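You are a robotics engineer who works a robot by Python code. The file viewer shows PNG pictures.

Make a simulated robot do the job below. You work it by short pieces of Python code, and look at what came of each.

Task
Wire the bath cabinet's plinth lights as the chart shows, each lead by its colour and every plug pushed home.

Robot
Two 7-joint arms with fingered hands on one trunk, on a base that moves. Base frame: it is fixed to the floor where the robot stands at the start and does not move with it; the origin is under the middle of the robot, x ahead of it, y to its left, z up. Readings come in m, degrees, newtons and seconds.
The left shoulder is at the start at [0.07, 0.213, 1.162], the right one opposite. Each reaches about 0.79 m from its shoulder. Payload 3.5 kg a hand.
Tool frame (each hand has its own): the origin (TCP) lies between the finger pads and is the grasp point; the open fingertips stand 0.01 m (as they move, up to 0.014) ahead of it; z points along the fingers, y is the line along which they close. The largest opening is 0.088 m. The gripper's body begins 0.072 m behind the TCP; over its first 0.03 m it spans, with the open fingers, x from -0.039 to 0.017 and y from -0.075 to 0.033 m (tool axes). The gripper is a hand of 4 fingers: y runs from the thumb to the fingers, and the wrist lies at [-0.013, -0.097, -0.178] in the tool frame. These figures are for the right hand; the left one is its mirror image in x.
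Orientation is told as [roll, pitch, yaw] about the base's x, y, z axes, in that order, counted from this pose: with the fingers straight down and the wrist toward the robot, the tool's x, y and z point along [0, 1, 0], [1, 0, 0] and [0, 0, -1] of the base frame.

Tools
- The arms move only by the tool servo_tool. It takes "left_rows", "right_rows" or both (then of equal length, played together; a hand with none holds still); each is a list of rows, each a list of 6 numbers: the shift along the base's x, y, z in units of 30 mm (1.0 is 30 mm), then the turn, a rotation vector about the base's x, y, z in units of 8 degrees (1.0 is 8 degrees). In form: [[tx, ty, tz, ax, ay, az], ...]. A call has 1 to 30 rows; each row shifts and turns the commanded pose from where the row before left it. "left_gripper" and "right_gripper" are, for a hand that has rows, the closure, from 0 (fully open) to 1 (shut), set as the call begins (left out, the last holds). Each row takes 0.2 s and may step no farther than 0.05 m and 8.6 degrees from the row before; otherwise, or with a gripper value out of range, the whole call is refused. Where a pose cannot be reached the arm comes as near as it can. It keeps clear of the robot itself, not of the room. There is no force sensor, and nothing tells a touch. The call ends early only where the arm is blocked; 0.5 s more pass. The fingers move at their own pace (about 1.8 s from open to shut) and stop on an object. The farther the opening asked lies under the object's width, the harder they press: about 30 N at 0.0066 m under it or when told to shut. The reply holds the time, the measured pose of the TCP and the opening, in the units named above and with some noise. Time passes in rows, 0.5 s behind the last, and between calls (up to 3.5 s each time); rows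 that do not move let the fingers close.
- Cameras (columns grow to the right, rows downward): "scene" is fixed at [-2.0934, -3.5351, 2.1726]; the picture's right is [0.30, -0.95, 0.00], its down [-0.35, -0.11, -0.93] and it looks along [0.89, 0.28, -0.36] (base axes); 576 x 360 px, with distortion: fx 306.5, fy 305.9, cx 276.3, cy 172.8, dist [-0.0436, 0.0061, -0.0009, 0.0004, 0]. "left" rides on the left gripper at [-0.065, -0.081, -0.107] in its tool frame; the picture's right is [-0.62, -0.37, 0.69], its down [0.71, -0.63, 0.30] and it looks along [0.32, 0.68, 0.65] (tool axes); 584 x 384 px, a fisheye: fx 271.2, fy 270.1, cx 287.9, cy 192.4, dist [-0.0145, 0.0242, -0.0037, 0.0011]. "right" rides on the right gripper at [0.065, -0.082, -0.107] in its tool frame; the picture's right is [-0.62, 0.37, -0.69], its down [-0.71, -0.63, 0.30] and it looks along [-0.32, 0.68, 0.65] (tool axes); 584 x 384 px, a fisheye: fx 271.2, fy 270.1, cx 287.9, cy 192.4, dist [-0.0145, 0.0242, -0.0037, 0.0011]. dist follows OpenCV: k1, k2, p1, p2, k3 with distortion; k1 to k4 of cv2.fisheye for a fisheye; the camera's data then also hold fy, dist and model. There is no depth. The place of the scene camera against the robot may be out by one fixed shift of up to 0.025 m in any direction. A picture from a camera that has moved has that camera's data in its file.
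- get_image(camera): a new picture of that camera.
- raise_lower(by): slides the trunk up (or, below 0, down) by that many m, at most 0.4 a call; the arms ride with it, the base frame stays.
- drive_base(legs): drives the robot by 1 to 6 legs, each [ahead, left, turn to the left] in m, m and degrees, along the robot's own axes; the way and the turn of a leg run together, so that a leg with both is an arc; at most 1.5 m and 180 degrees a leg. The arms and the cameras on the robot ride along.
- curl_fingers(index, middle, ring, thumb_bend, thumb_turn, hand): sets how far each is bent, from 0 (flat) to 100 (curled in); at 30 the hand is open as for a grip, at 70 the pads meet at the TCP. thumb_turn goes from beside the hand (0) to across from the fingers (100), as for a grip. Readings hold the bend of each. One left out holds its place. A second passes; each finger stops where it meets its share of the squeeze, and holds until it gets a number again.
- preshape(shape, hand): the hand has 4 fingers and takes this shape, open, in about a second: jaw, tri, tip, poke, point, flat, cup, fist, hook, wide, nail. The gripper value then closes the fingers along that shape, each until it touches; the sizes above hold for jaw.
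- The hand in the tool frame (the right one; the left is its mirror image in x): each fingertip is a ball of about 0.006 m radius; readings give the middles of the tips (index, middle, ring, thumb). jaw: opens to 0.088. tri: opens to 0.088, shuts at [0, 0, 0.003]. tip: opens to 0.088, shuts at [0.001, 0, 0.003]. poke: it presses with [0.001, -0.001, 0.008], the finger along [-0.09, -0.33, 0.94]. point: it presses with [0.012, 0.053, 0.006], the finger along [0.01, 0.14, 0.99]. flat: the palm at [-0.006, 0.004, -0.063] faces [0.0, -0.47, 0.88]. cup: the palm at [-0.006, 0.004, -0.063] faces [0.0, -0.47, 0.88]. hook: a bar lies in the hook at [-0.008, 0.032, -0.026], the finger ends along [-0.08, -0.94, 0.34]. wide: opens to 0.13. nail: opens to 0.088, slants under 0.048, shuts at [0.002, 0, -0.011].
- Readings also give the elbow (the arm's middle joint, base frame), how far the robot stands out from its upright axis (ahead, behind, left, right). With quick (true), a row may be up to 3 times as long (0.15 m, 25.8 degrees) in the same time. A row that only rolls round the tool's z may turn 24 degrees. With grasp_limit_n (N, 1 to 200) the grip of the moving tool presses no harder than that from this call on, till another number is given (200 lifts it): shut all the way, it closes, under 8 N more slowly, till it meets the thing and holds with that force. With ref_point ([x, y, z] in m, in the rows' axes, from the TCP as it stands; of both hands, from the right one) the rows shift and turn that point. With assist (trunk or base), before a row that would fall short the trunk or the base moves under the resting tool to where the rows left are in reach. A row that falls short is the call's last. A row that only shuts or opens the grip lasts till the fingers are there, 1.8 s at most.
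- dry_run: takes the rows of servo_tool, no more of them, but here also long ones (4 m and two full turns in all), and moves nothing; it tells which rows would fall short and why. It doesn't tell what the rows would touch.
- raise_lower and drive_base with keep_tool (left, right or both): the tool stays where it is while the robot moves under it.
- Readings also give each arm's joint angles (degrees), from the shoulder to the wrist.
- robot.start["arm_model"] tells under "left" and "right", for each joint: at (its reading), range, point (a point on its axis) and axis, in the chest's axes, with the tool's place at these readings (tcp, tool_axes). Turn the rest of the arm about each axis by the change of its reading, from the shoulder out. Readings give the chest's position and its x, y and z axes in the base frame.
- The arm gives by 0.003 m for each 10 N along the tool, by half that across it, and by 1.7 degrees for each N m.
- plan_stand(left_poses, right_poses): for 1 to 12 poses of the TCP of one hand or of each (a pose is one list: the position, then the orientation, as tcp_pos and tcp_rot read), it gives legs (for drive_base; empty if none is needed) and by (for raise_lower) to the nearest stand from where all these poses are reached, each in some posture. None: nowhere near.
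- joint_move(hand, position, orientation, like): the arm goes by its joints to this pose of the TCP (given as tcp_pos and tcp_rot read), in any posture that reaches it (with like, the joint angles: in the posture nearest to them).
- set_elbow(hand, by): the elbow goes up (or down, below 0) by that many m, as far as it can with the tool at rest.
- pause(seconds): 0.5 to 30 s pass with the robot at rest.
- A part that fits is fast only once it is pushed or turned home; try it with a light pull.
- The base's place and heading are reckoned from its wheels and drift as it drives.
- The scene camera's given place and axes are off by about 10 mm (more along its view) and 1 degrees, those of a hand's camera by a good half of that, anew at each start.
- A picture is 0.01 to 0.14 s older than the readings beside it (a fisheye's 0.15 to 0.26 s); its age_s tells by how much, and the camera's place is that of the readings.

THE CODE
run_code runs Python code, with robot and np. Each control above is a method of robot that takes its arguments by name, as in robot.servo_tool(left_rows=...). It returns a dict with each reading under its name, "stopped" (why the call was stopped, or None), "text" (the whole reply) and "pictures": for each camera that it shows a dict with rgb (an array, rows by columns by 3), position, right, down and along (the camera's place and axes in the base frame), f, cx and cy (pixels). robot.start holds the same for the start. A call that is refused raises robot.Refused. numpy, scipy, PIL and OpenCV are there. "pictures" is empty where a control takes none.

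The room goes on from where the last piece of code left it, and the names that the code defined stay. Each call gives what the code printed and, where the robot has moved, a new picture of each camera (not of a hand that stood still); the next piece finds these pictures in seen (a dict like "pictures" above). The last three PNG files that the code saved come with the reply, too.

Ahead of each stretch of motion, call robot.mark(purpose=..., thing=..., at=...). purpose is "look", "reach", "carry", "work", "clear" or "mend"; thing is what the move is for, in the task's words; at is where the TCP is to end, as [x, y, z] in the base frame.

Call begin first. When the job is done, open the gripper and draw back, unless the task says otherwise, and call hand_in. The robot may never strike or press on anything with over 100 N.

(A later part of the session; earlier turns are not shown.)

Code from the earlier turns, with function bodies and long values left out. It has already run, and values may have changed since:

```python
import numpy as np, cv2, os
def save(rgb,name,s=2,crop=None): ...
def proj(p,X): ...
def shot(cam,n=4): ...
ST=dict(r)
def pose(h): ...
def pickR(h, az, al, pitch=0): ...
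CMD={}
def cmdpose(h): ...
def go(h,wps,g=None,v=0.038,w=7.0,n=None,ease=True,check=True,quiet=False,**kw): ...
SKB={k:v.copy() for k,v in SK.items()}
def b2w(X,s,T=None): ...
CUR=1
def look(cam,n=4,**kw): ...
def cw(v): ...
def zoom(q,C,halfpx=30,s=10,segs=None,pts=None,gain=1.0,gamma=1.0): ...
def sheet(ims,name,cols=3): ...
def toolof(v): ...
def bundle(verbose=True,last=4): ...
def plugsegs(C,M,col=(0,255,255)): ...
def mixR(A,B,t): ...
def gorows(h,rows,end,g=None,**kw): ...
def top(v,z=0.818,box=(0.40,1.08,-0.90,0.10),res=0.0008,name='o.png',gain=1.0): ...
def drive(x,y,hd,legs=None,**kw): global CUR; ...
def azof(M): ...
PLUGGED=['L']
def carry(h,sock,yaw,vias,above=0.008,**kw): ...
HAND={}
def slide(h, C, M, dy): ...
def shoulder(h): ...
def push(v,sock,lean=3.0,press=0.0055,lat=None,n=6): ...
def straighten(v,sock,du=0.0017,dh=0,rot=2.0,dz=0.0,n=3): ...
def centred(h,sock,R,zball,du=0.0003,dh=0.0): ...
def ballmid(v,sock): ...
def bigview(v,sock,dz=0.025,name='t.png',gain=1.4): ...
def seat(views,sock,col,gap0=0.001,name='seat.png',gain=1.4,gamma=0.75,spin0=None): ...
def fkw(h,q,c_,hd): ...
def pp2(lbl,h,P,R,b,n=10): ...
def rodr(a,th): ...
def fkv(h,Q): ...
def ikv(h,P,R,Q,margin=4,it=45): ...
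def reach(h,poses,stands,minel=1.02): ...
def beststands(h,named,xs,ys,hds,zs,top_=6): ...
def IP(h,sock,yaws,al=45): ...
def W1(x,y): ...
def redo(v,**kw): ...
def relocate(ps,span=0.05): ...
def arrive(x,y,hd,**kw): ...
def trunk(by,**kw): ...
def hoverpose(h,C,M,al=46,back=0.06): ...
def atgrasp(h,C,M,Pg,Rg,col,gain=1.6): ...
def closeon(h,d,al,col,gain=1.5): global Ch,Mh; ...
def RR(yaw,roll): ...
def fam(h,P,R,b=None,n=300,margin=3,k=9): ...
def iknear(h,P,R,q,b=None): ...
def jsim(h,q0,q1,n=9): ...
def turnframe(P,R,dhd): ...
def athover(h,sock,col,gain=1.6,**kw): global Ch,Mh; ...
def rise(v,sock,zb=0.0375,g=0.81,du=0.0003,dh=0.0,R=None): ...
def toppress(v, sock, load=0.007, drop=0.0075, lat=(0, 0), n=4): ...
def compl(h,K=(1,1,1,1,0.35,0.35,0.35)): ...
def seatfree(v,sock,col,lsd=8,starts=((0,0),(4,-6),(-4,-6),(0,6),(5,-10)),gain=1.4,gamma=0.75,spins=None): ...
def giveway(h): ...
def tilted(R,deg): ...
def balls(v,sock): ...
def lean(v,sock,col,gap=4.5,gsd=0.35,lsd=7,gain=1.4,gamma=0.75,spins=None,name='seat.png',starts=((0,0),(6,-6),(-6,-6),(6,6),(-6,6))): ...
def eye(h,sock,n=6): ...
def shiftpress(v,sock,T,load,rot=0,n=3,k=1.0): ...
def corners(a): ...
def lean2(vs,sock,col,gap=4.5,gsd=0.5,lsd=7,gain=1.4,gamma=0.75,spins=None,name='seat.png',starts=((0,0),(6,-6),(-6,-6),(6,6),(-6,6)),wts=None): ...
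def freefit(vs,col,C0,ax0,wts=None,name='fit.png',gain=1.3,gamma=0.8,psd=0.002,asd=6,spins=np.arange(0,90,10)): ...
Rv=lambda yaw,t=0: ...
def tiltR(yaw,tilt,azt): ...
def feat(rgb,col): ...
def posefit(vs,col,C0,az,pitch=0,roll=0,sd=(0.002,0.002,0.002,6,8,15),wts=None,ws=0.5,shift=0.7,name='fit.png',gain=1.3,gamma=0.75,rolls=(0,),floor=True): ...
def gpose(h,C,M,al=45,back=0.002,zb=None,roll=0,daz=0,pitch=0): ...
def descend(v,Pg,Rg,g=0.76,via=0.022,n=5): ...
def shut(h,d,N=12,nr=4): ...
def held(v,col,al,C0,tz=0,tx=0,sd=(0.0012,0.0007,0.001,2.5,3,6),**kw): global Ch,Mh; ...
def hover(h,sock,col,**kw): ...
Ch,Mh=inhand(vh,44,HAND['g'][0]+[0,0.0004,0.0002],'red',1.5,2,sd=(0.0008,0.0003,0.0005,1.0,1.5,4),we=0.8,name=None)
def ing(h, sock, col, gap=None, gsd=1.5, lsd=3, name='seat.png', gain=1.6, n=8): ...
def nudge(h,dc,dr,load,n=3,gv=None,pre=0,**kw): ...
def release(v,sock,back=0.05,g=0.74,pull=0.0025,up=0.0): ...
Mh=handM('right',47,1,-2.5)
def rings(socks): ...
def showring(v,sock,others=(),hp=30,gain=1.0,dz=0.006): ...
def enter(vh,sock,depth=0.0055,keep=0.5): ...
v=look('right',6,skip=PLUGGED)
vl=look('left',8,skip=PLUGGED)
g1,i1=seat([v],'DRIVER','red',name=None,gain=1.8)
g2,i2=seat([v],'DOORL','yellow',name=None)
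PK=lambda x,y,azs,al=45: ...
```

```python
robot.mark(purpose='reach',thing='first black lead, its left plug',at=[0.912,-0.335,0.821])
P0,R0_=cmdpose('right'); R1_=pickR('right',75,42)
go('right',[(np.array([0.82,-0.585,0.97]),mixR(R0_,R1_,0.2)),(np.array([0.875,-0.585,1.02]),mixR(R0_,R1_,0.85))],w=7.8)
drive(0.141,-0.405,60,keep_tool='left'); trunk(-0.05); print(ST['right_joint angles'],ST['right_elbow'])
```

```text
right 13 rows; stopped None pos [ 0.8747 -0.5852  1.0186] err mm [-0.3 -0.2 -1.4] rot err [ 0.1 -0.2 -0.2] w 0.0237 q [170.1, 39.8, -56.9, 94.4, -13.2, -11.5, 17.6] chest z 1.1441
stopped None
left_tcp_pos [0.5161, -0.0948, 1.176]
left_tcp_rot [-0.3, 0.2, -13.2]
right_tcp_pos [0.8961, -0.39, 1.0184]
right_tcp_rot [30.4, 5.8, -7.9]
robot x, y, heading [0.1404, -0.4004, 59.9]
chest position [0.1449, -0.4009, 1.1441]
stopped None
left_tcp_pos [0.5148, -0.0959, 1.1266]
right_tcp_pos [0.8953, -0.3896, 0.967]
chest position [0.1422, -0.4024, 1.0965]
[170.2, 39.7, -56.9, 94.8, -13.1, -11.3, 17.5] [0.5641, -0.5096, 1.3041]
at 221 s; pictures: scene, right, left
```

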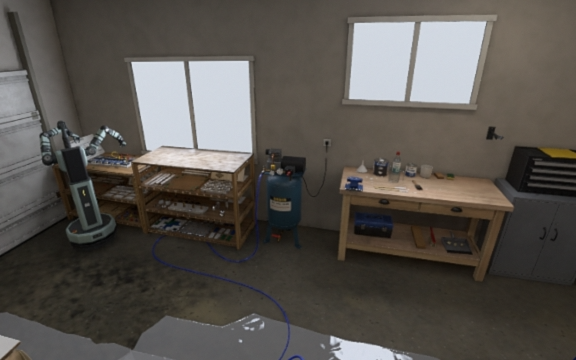

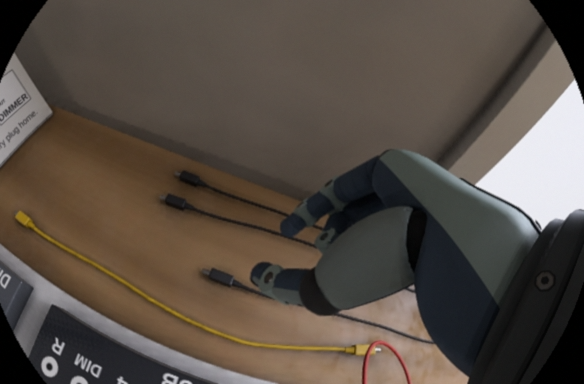

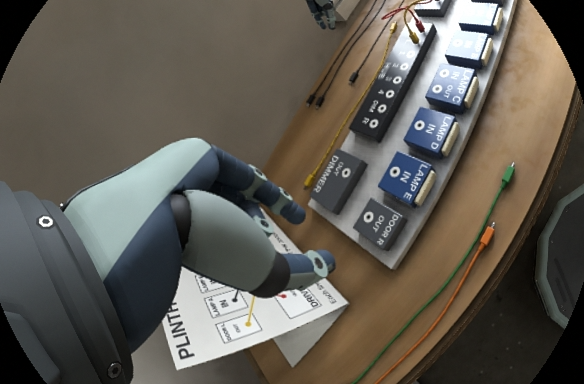

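```python
relocate([(shot('left'),'left'),(shot('right'),'right')],span=0.025)
vl=look('left',8,skip=PLUGGED); v0=look('right',6,skip=PLUGGED); bundle(last=2)
save(np.clip(v0['rgb']*1.3,0,255),'a.png',2); top(v0,box=(0.78,1.08,-0.55,0.0),res=0.0006,name='o.png',gain=1.4);
```

```text
relocated: score 3.64 [ -3.5 -13.4  -2.3]
left 10 ['DOORR', 'E', 'D', 'COUT', 'CIN', 'DIMMER', 'R', 'DIM', '4', '3']
right 1 ['R']
('left', [-4.2, 4.0, 0.9], [-0.23, -0.23, 0.19]) ('right', [1.2, -0.2, 3.6], [0.66, -0.55, -0.22]) sd [[0.3, 0.3, 0.4], [0.2, 0.2, 0.2]]
stand 6 [ -1.95 -13.27  -2.14] z 0.8582
  left 6 10 rms 0.03 max 0.08 [ 0.6  0.1 -0.2] [ 0.03 -0.06  0.03]
  right 6 1 rms 0.01 max 0.01 [-0.6 -0.1  0.1] [-0.    0.04  0.02]
at 221 s; pictures: a.png, o.png
```

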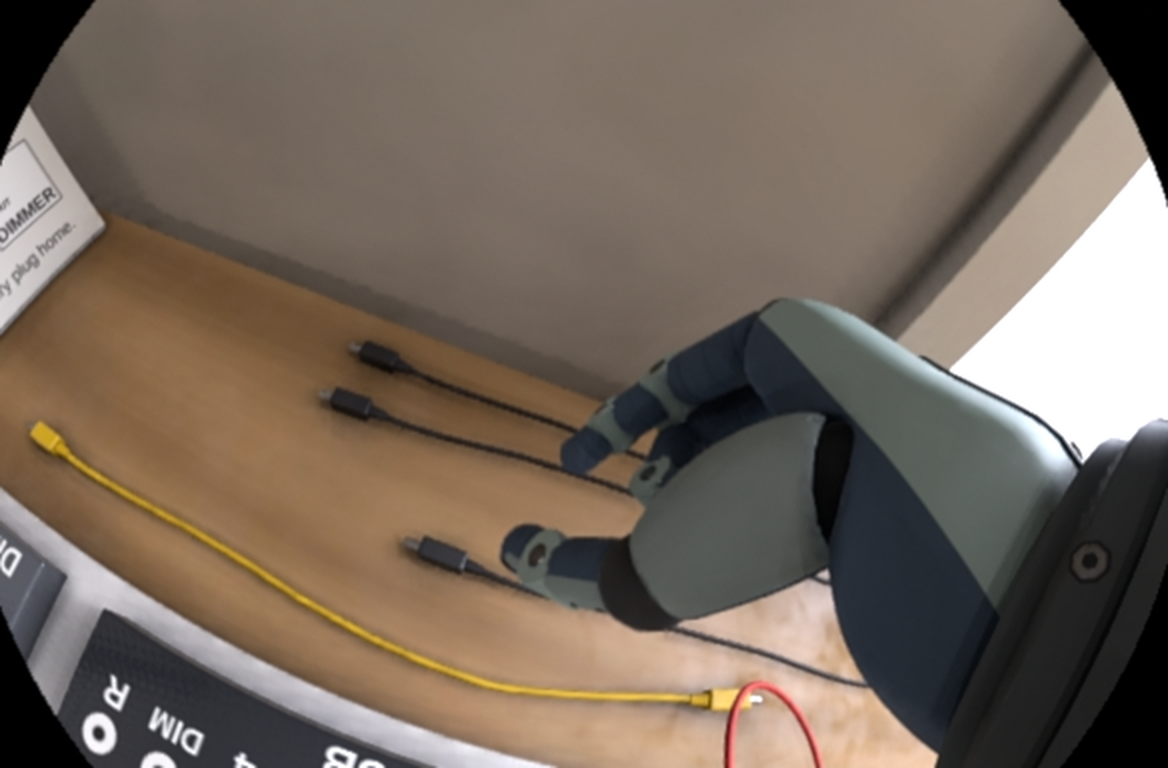

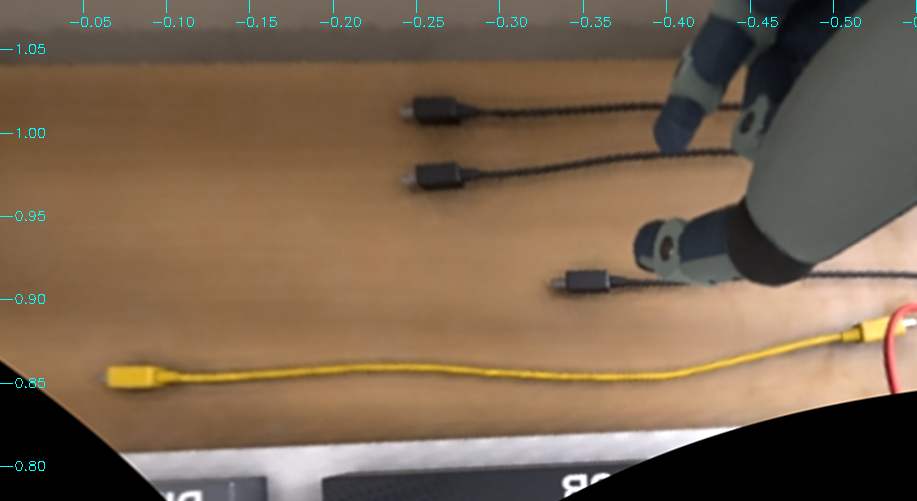

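```python
def flatfit(vs,col,x,y,az,wts=None,**kw):
    a=dict(sd=(0.003,0.003,0.0005,6,2,4),wts=wts or [1]+[0.5]*(len(vs)-1),gain=1.6 if col=='black' else 1.2,gamma=0.65); a.update(kw)
    return posefit(vs,col,[x,y,0.8182],az,**a)
B1=flatfit([v0,vl],'black',0.911,-0.353,90); B2=flatfit([v0,vl],'black',0.974,-0.263,90,name=None); B3=flatfit([v0,vl],'black',1.013,-0.262,90,name=None)
def tohover(h,C,M,vias=(),al=45,back=0.055,g=0.76,thing='plug',**kw):
    Pg,Rg=gpose(h,C,M,al); P0,R0_=cmdpose(h); robot.mark(purpose='reach',thing=thing,at=list(map(float,Pg)))
    wps=[(np.array(p_,float),mixR(R0_,Rg,t)) for p_,t in vias]+[(Pg-Rg[:,2]*back+[0,0,0.005],Rg)]
    r=go(h,wps,g=g,**kw); print('elbow',ST[h+'_elbow']); return r
C,M=B1; tohover('right',C,M,thing='first black lead, its left plug')
```

```text
black centre [ 0.9114 -0.3536  0.8188] az 92.0 pitch -0.4 roll -14.9 shifts [-0.9 -1.2] costs [(-439.9, -15)]
black centre [ 0.975  -0.2652  0.8183] az 93.2 pitch -0.0 roll -26.9 shifts [1.1 0.4] costs [(-382.1, -27)]
black centre [ 1.0143 -0.2636  0.818 ] az 92.4 pitch -1.0 roll -32.5 shifts [0.8 1.6] costs [(-344.4, -32)]
right 5 rows; stopped None pos [ 0.9141 -0.3974  0.8686] err mm [ 0.6 -0.5  4.1] rot err [-0.1 -0.  -0. ] w 0.0237 q [153.0, 62.7, -59.5, 77.9, -46.4, -1.5, 12.8] chest z 1.0957
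elbow [0.6267, -0.5344, 1.1897]
at 223 s; pictures: scene, right, fit.png
```

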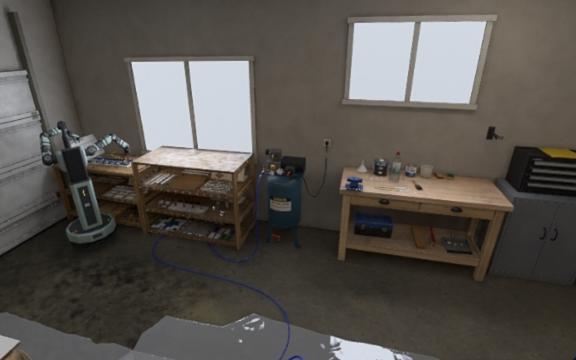

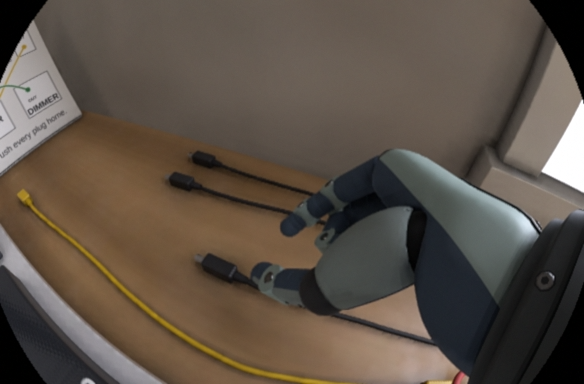

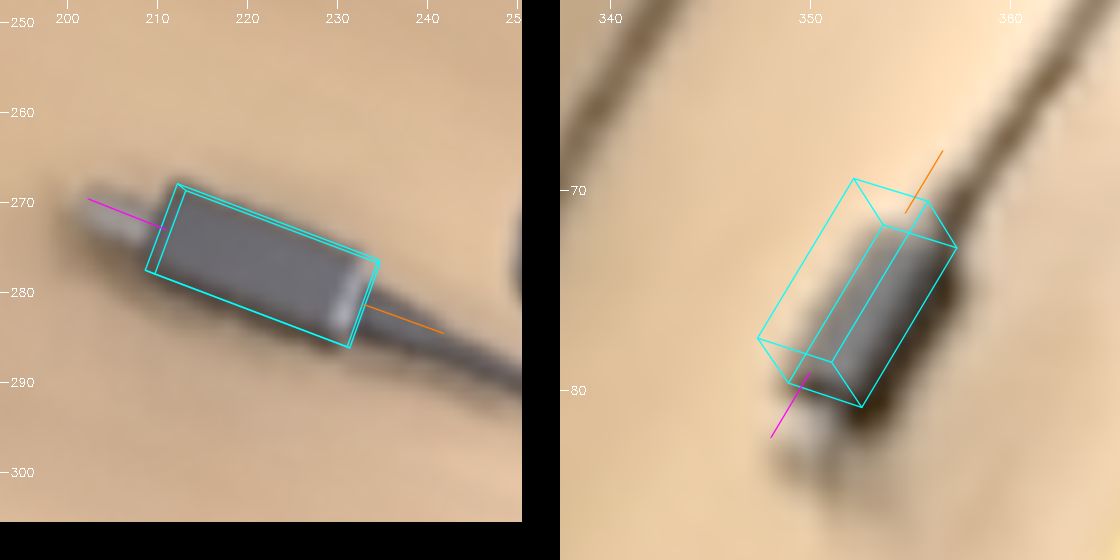

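```python
v1=look('right',6,skip=PLUGGED); bundle(verbose=False); C,M=flatfit([v1,v0],'black',C[0],C[1],azof(M),sd=(0.002,0.002,0.0005,4,2,4),shift=1.2)
```

```text
right 0 []
black centre [ 0.9098 -0.3535  0.8178] az 91.0 pitch 0.0 roll -16.8 shifts [ 0.7 -1.6] costs [(-386.8, -17)]
at 223 s; pictures: fit.png
```

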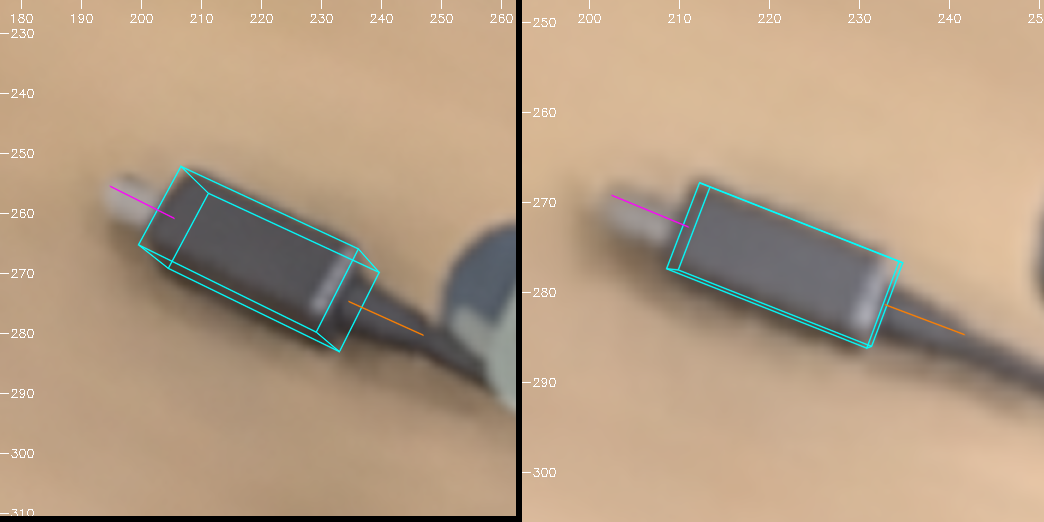

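```python
C,M=flatfit([v1,v0],'black',C[0]-0.001,C[1],azof(M),sd=(0.002,0.002,0.0004,4,1,1),shift=1.2,ws=0.05,gain=1.3,gamma=0.8)
```

```text
black centre [ 0.9093 -0.3536  0.8181] az 90.5 pitch 0.2 roll 0.0 shifts [-0.  -1.6] costs [(-136.5, 0)]
at 223 s; pictures: fit.png
```

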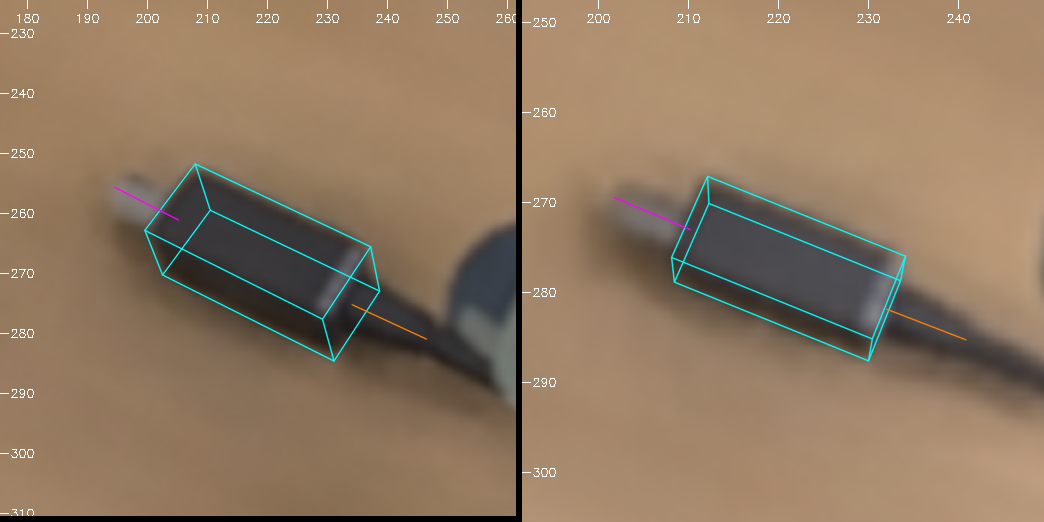

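```python
def flatfit(vs,col,x,y,az,wts=None,**kw):
    a=dict(sd=(0.0025,0.0025,0.0004,5,1,1),wts=wts or [1]+[0.5]*(len(vs)-1),gain=1.3,gamma=0.8,shift=1.2,ws=0.08 if col=='black' else 0.4); a.update(kw)
    return posefit(vs,col,[x,y,0.8181],az,**a)
Pg,Rg=gpose('right',C,M,45,0.002,zb=0.8185); descend(v1,Pg,Rg); print(ST['right_elbow'])
```

```text
right 5 rows; stopped None pos [ 0.9088 -0.3591  0.8216] err mm [-1.1 -1.1  1.3] rot err [0.1 0.3 0. ] w 0.0237 q [145.2, 67.0, -44.2, 80.3, -37.8, 4.2, 7.8] chest z 1.0958
[0.6383, -0.5298, 1.1612]
at 224 s; pictures: scene, right
```

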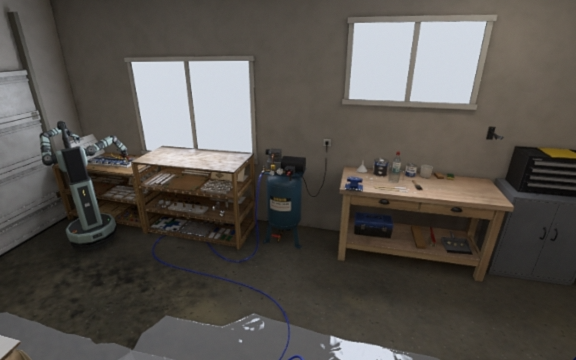

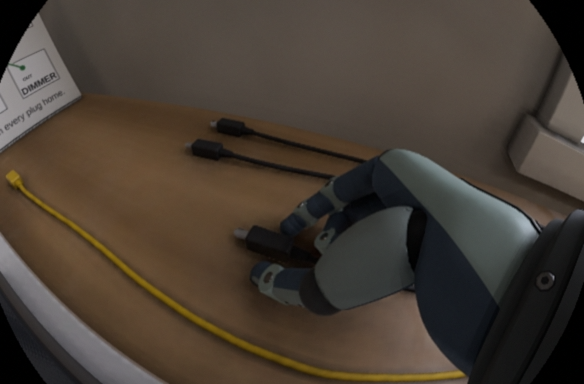

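```python
dfix=atgrasp('right',C,M,Pg,Rg,'black')
```

```text
right 0 []
hand is off by (readings) mm [-1.  -1.1  1.3] | plug seen along/across/az [ 3.5 -1.6  1.7] -> fix [ 1.6  3.5 -1.3]
at 224 s; pictures: t.png
```

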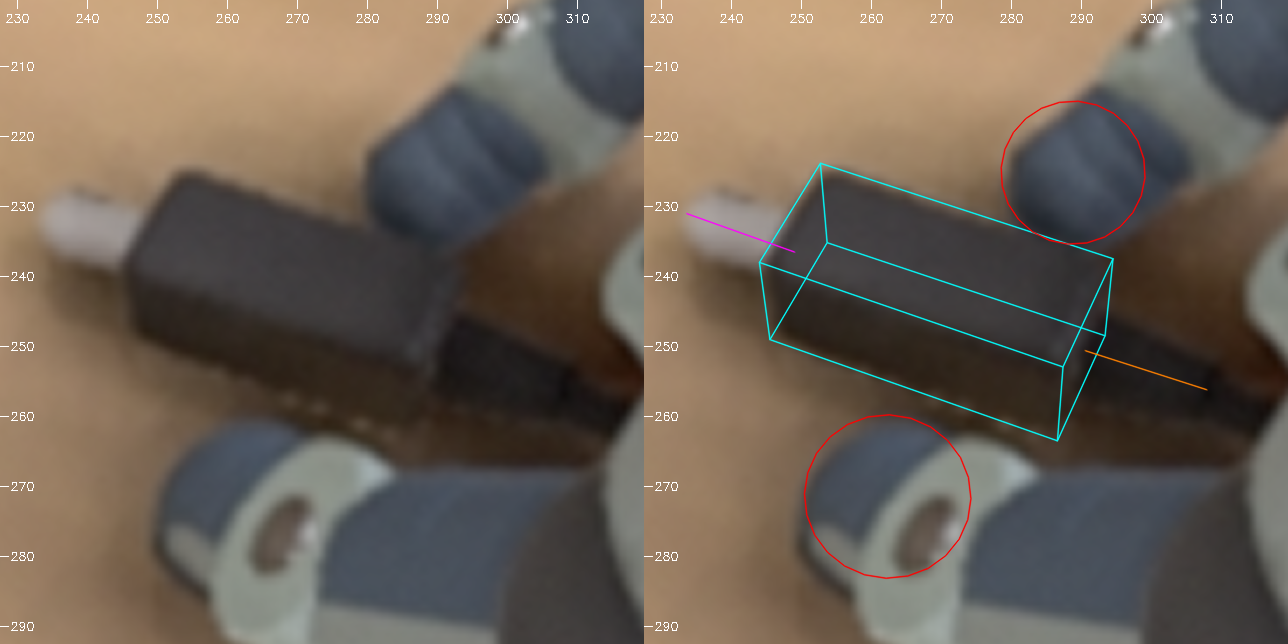

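```python
import inspect
from PIL import Image
for c in ['left','right','scene']:
    p=shot(c,3)
    im=Image.fromarray(np.clip(p['rgb'],0,255).astype(np.uint8)); im=im.resize((im.width*2,im.height*2),Image.LANCZOS); im.save(c+'_now.png')
```

```text
at 224 s; pictures: left_now.png, right_now.png, scene_now.png
```

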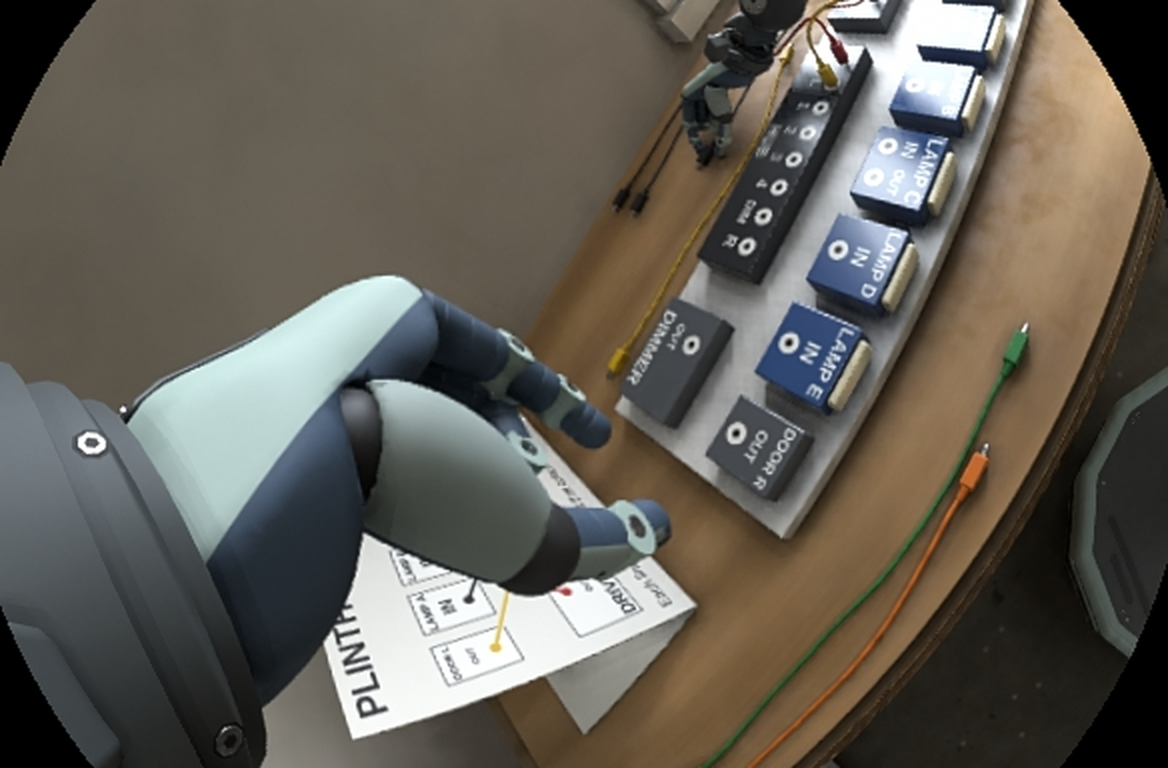

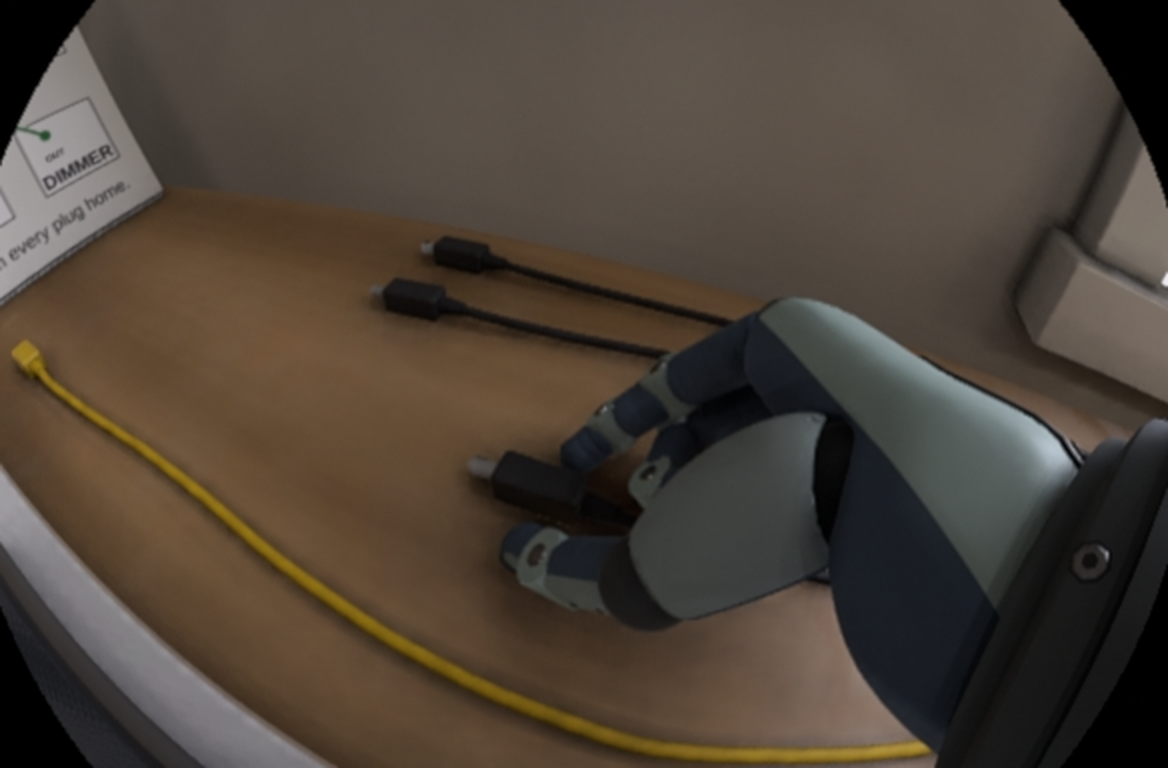

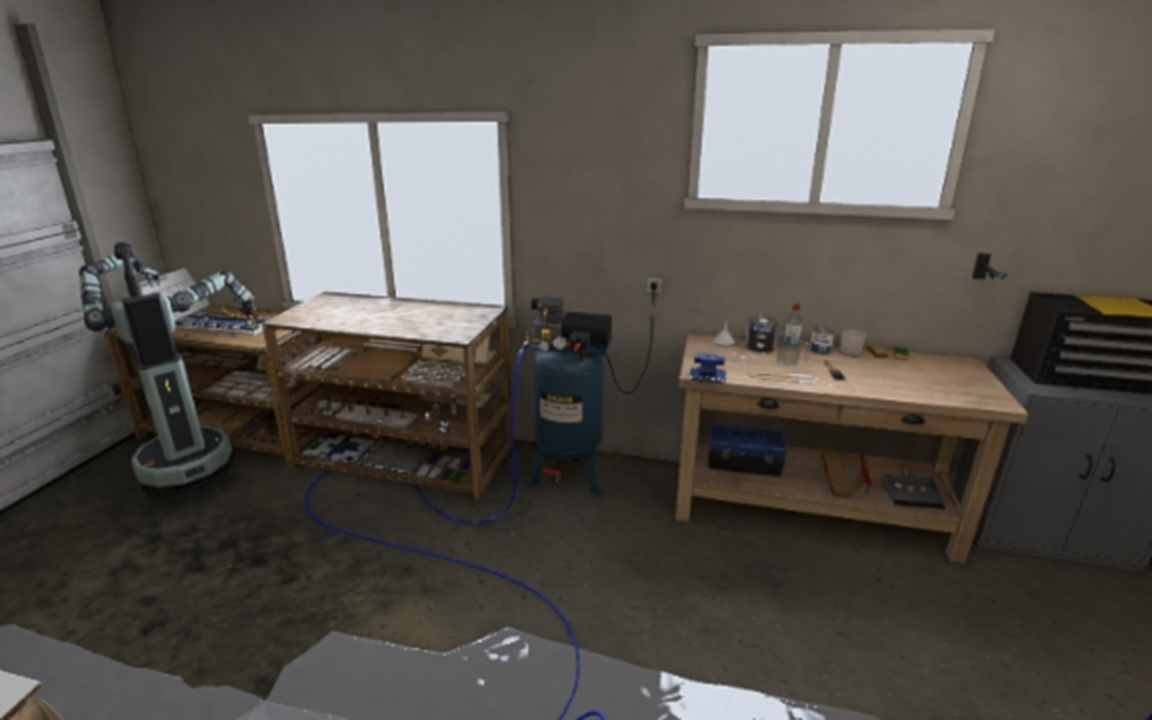

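```python
h='right'
robot.mark(purpose='reach',thing='black lead plug',at=list(map(float,Pg+dfix)))
P0,R0_=CMD[h]
gorows(h,[list(map(float,dfix/0.03))+[0,0,0]],(P0+dfix,R0_))
r=shut(h,[0,0,0],nr=3)
print(ST['right_width'], pose('right')[0])
```

```text
right 1 rows; stopped None pos [ 0.9087 -0.354   0.8221] err [-2.8  0.6  3.1] w 0.019 q [144.7, 67.2, -42.9, 80.1, -37.1, 4.1, 7.7] chest z 1.0943
right 3 rows; stopped None pos [ 0.9105 -0.3528  0.8216] err [-1.   1.8  2.6] w 0.0033 q [144.5, 67.5, -42.4, 79.7, -37.0, 4.1, 7.5] chest z 1.0942
0.0033 [ 0.9105 -0.3528  0.8216]
at 226 s; pictures: scene, right
```

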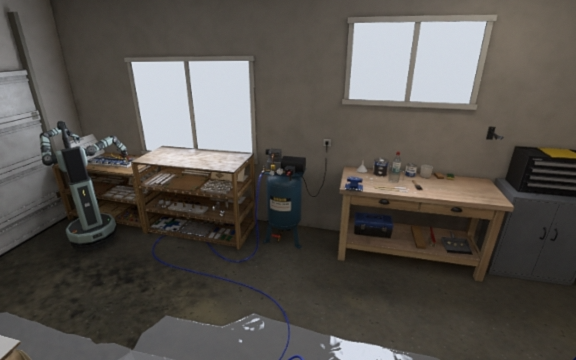

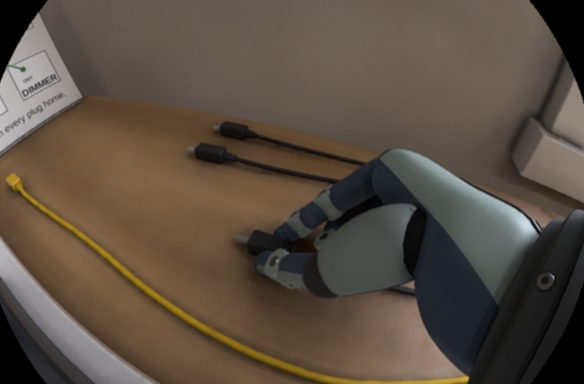

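```python
v=look('right',6,skip=PLUGGED); held(v,'black',45,Rg.T@(C-Pg),0,0); print(Ch,HAND['ang'])
```

```text
right 0 []
in hand: d(mm) [ 1.  -0.8  0.7] alpha,tz,tx [46.6 -1.5 -0.5] tip [ 0.0173 -0.002   0.0223]
pinch on the plug: along -3.1, side 1.3, up 1.0 mm
[ 0.0019 -0.0014  0.0059] [46.6181 -1.4973 -0.4839]
at 226 s; pictures: fit.png
```

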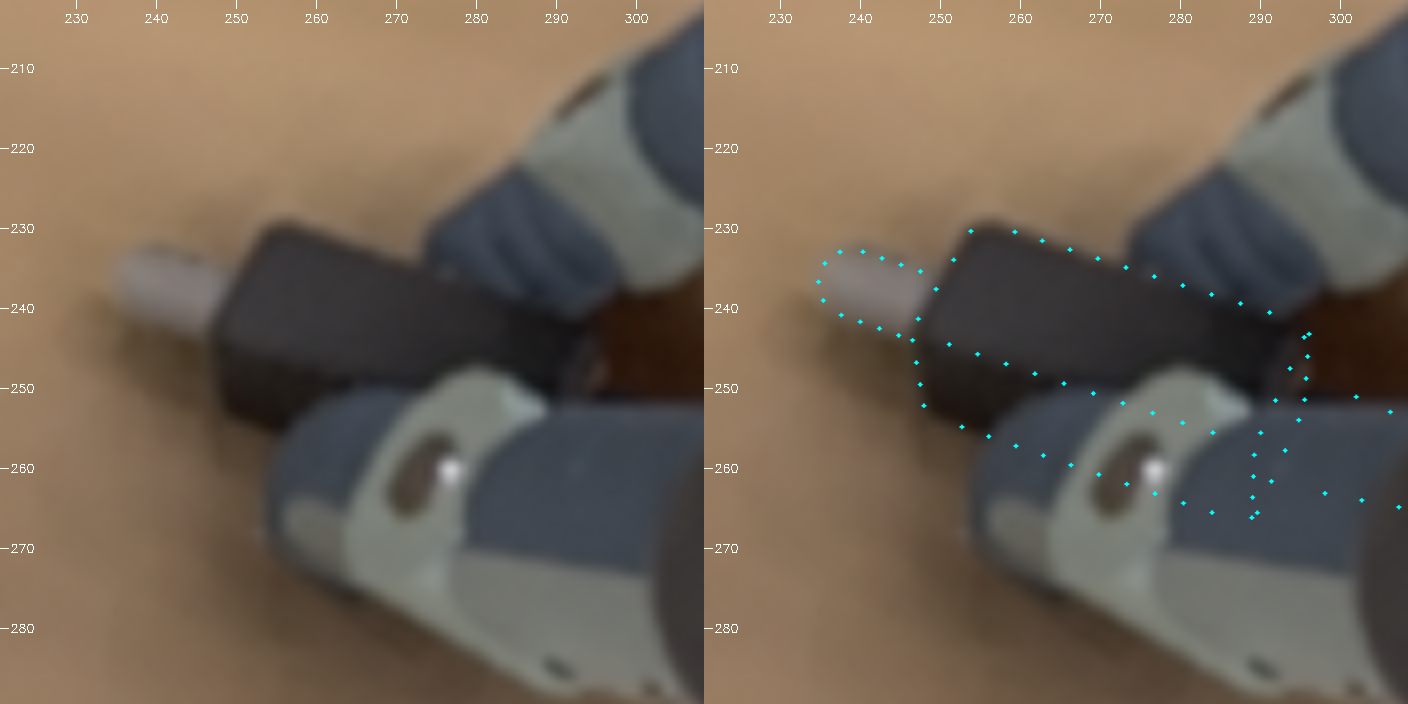

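```python
r=carry('right','1',12,[((0.906,-0.358,0.855),0.05),((0.865,-0.378,0.915),0.42),((0.795,-0.39,0.925),0.85)],above=0.009,v=0.028,w=6.5)
```

```text
right 17 rows; stopped None pos [ 0.7556 -0.4129  0.893 ] err mm [-0.2  0.1 -2.4] rot err [ 0.2  0.1 -0.2] w 0.0033 q [123.9, -10.3, -42.4, 128.8, 14.0, 11.0, 20.2] chest z 1.0955
at 230 s; pictures: scene, right
```

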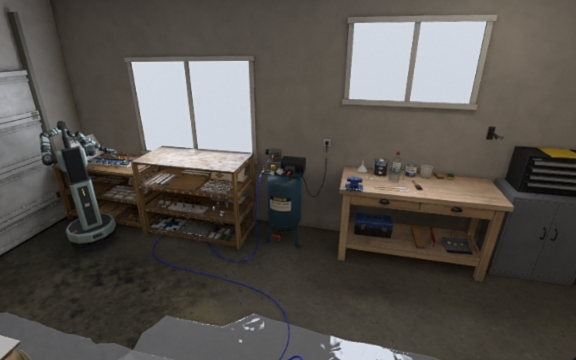

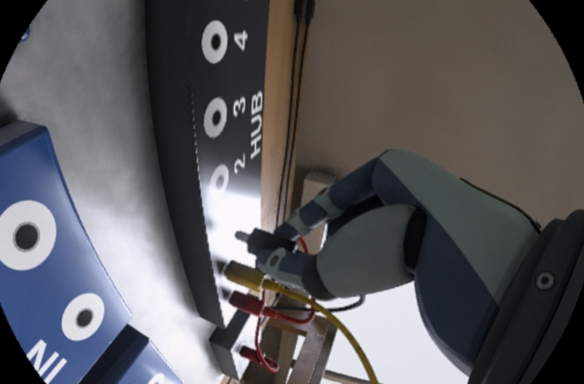

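```python
vh=hover('right','1','black')
```

```text
right 4 ['COUT', 'CIN', '4', '3']
('left', [-4.2, 3.9, 1.0], [-0.23, -0.23, 0.19]) ('right', [1.1, -0.1, 3.6], [0.66, -0.55, -0.21]) sd [[0.3, 0.3, 0.4], [0.2, 0.2, 0.2]]
stand 6 [ -1.96 -12.63  -2.2 ] z 0.8582
  right 6 4 rms 0.11 max 0.19 [-0.1 -0.8  0.6] [-0.03 -0.08  0.04]
in hand: d(mm) [ 0.6  0.4 -0.3] alpha,tz,tx [45.3 -0.8 -2.1] tip [ 0.0183 -0.0013  0.0221]
pinch on the plug: along -3.7, side 1.0, up 0.8 mm
tip - socket (mm) [0.6 1.  6.6] axis [ 0.008  0.028 -1.   ]
uhz: index [11.2  0.7 32.4] thumb [-9.   1.9 31.6] mid [ 1.1  1.3 32. ] | tool [0.8 9.8 3.7] [  1.8 -10.4   3. ] | hand-cmd xyz [-0.   0.6 -1.8]
at 230 s; pictures: fit.png
```

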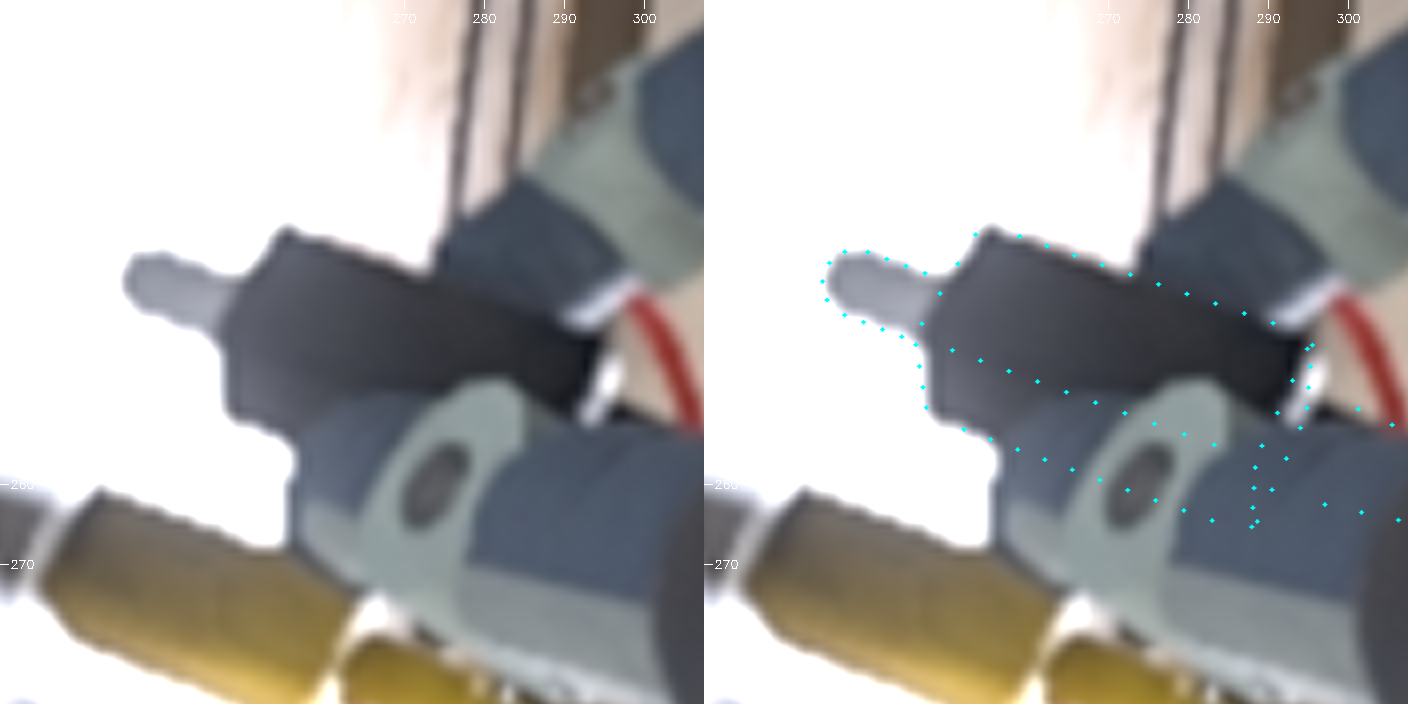

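```python
q=cw(vh); S=b2w(SKB['1'],CUR)
def ringsegs(q,k,col=(255,0,0)):
    S=b2w(SKB[k],CUR); t=np.linspace(0,2*np.pi,25)
    return [np.array([S+r*np.array([np.cos(a),np.sin(a),0]) for a in t]) for r in (0.0093,0.0032)]
im=zoom(q,S,60,6,gain=0.95,gamma=2.5)
im=np.ascontiguousarray(im); uv0=proj(q,S)
print(uv0, im.shape)
Image.fromarray(im).save('t.png')
vl=look('left',6,skip=PLUGGED); ql=cw(vl); Pt,Rt=toolof(vh)
Image.fromarray(zoom(ql,S+[0,0,0.012],30,12,segs=plugsegs(Pt+Rt@Ch,Rt@Mh),gain=1.4,gamma=0.75)).save('t2.png')
```

```text
[224.5133 231.9589] (720, 720, 3)
left 11 ['DOORR', 'E', 'D', 'CIN', 'B', 'A', 'DIMMER', 'R', 'DIM', '4', '3']
at 230 s; pictures: t.png, t2.png
```

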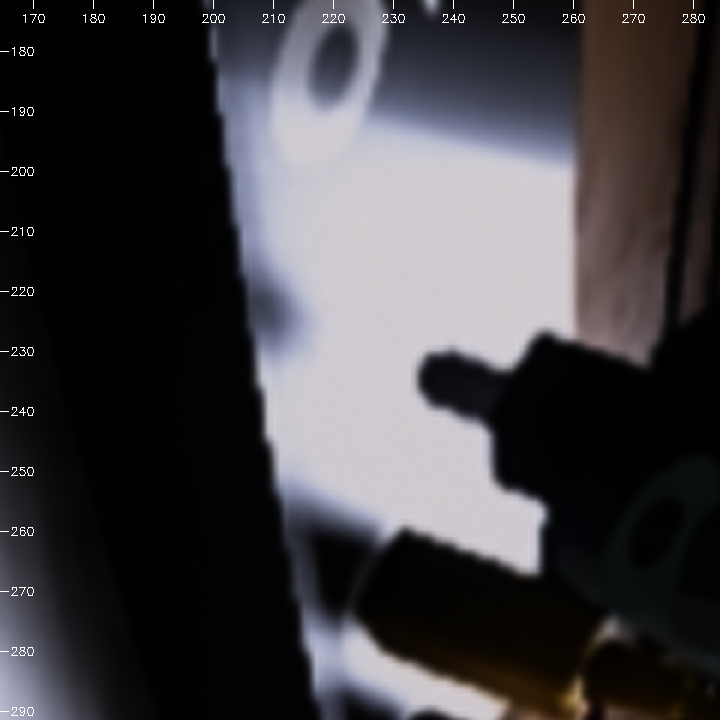

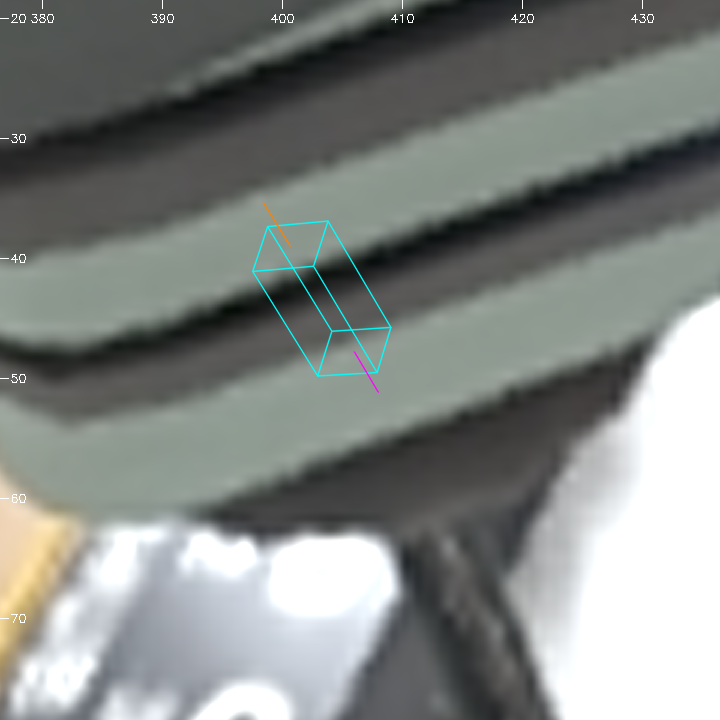

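```python
showring(vh,'1',others=('2','L'),hp=60,gain=0.9)
```

```text
at 230 s; pictures: t.png
```

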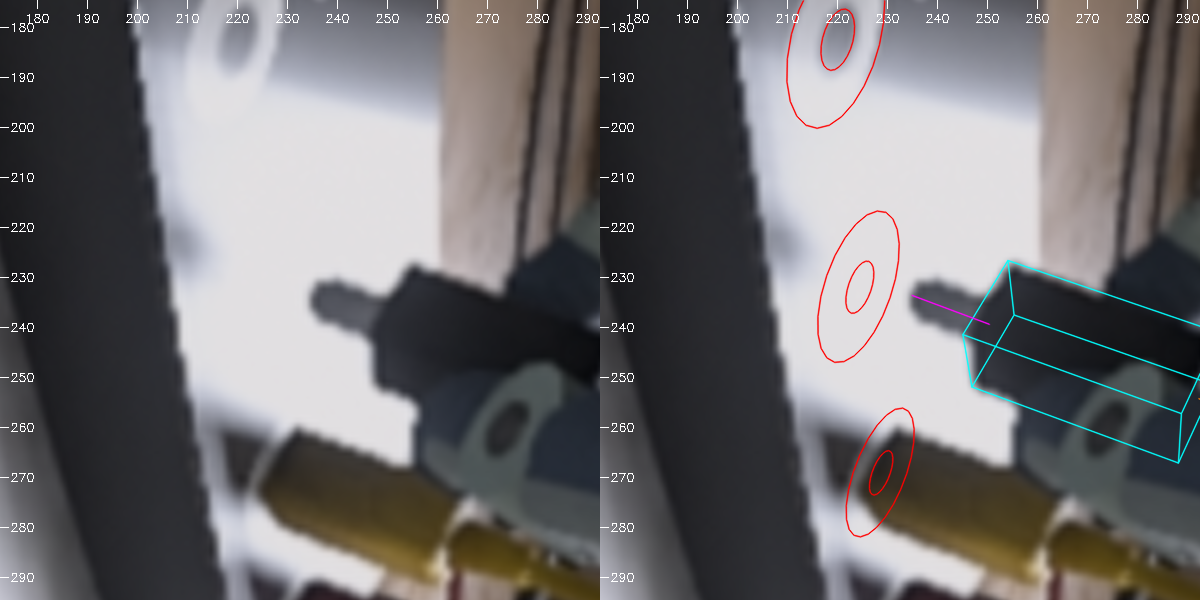

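```python
r=enter(vh,'1')
```

```text
right 5 rows; stopped None pos [ 0.7535 -0.4125  0.8825] err mm [-2.   0.4  1.1] rot err [0.2 0.1 0.3] w 0.0037 q [121.5, -10.4, -41.3, 127.9, 15.1, 10.7, 21.3] chest z 1.0942
at 232 s; pictures: scene, right
```

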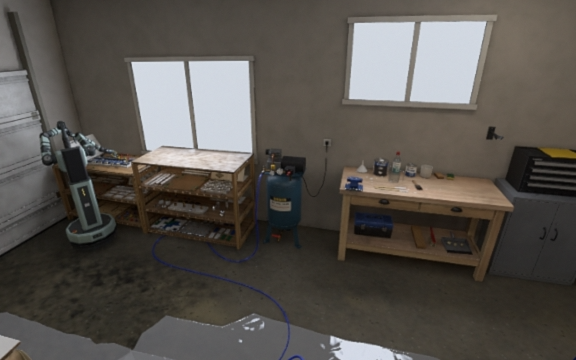

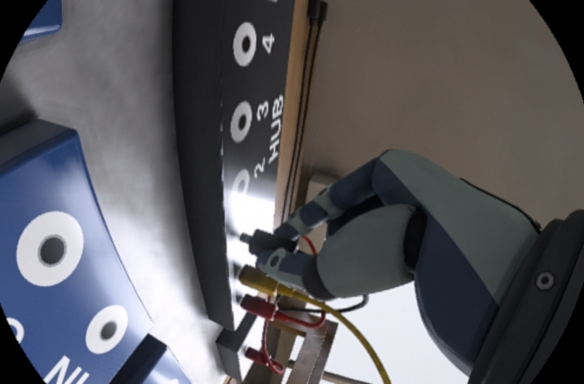

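```python
v=ing('right','1','black',gain=1.0)
```

```text
right 2 ['4', '3']
uhz: index [ 9.1  1.3 21.6] thumb [-9.7  2.5 21.7] mid [-0.3  1.9 21.6] | tool [1.  8.9 4.4] [ 1.6 -9.9  3.3] | hand-cmd xyz [-0.7  0.9  2.1]
tip - socket (mm) [-1.   1.  -3.4] axis [ 0. -0. -1.]
GAP 7.3 lean across (toward index) 0.8 along ray 0.9 spin -1 | hand offset across/along mm 0.0 -1.4
at 232 s; pictures: seat.png
```

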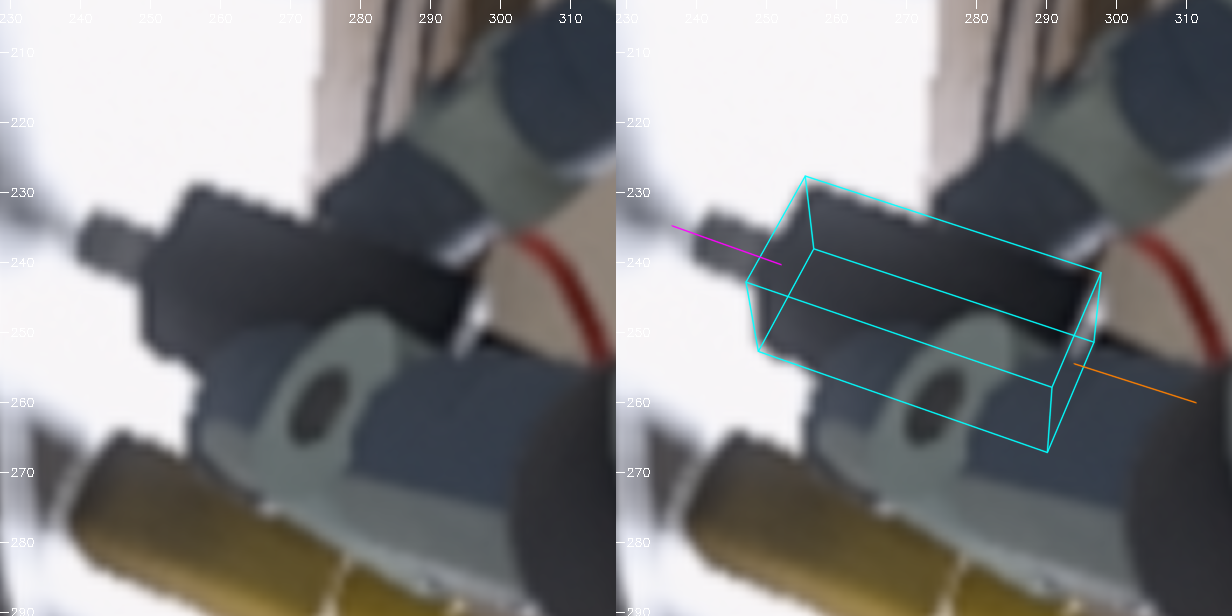

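```python
r=nudge('right',0.0,1.0,9.5,n=4,pre=1,g=1.0,grasp_limit_n=22)
```

```text
right 5 rows; stopped None pos [ 0.7534 -0.411   0.8774] err [0.2 2.  5.5] w 0.0024 q [120.1, -10.4, -40.7, 127.6, 15.8, 11.3, 22.7] chest z 1.0941
at 233 s; pictures: scene, right
```

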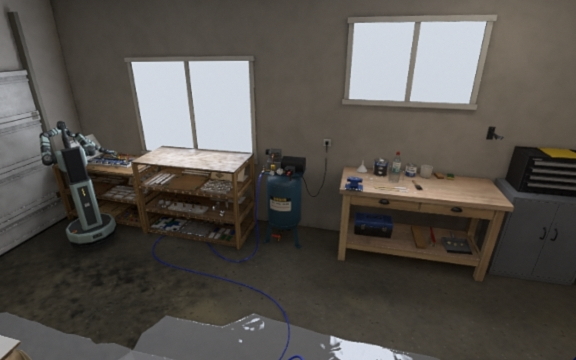

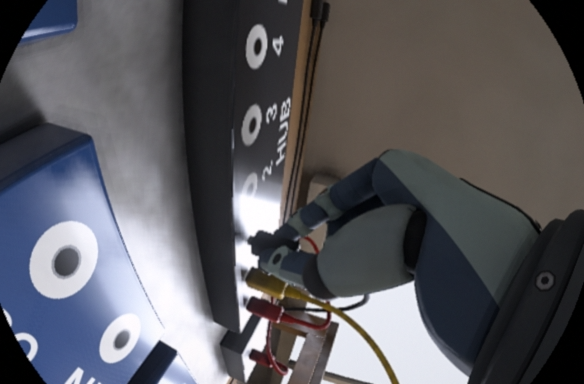

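```python
v=ing('right','1','black',gain=1.0)
```

```text
right 2 ['4', '3']
uhz: index [ 8.7  2.1 16.8] thumb [-9.8  2.9 17.2] mid [-0.5  2.5 17. ] | tool [1.  8.9 4.4] [ 1.  -9.6  3.3] | hand-cmd xyz [1.  1.5 6.8]
tip - socket (mm) [-1.3  1.6 -8.2] axis [ 0.006 -0.001 -1.   ]
GAP 3.5 lean across (toward index) 1.6 along ray 0.2 spin -4 | hand offset across/along mm 0.2 -2.1
at 233 s; pictures: seat.png
```

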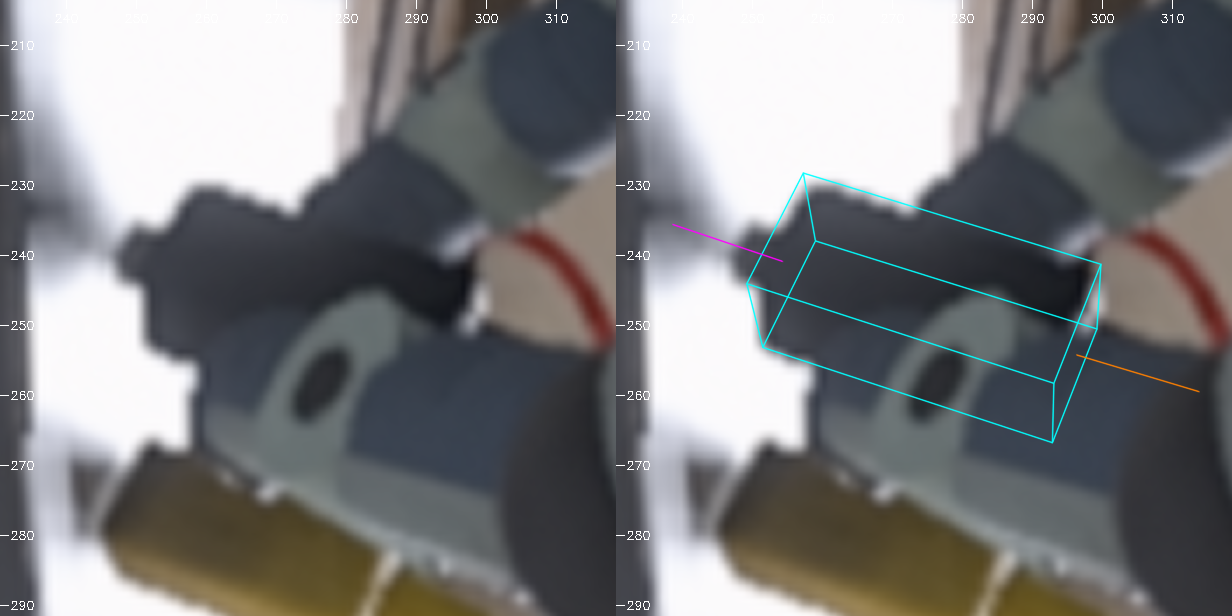

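```python
r=nudge('right',-0.2,1.5,4.0,n=3)
```

```text
right 3 rows; stopped None pos [ 0.7525 -0.4116  0.8766] err [-0.4  2.3  8.7] w 0.0025 q [119.6, -10.3, -40.5, 127.5, 16.1, 11.5, 23.2] chest z 1.0952
at 234 s; pictures: scene
```

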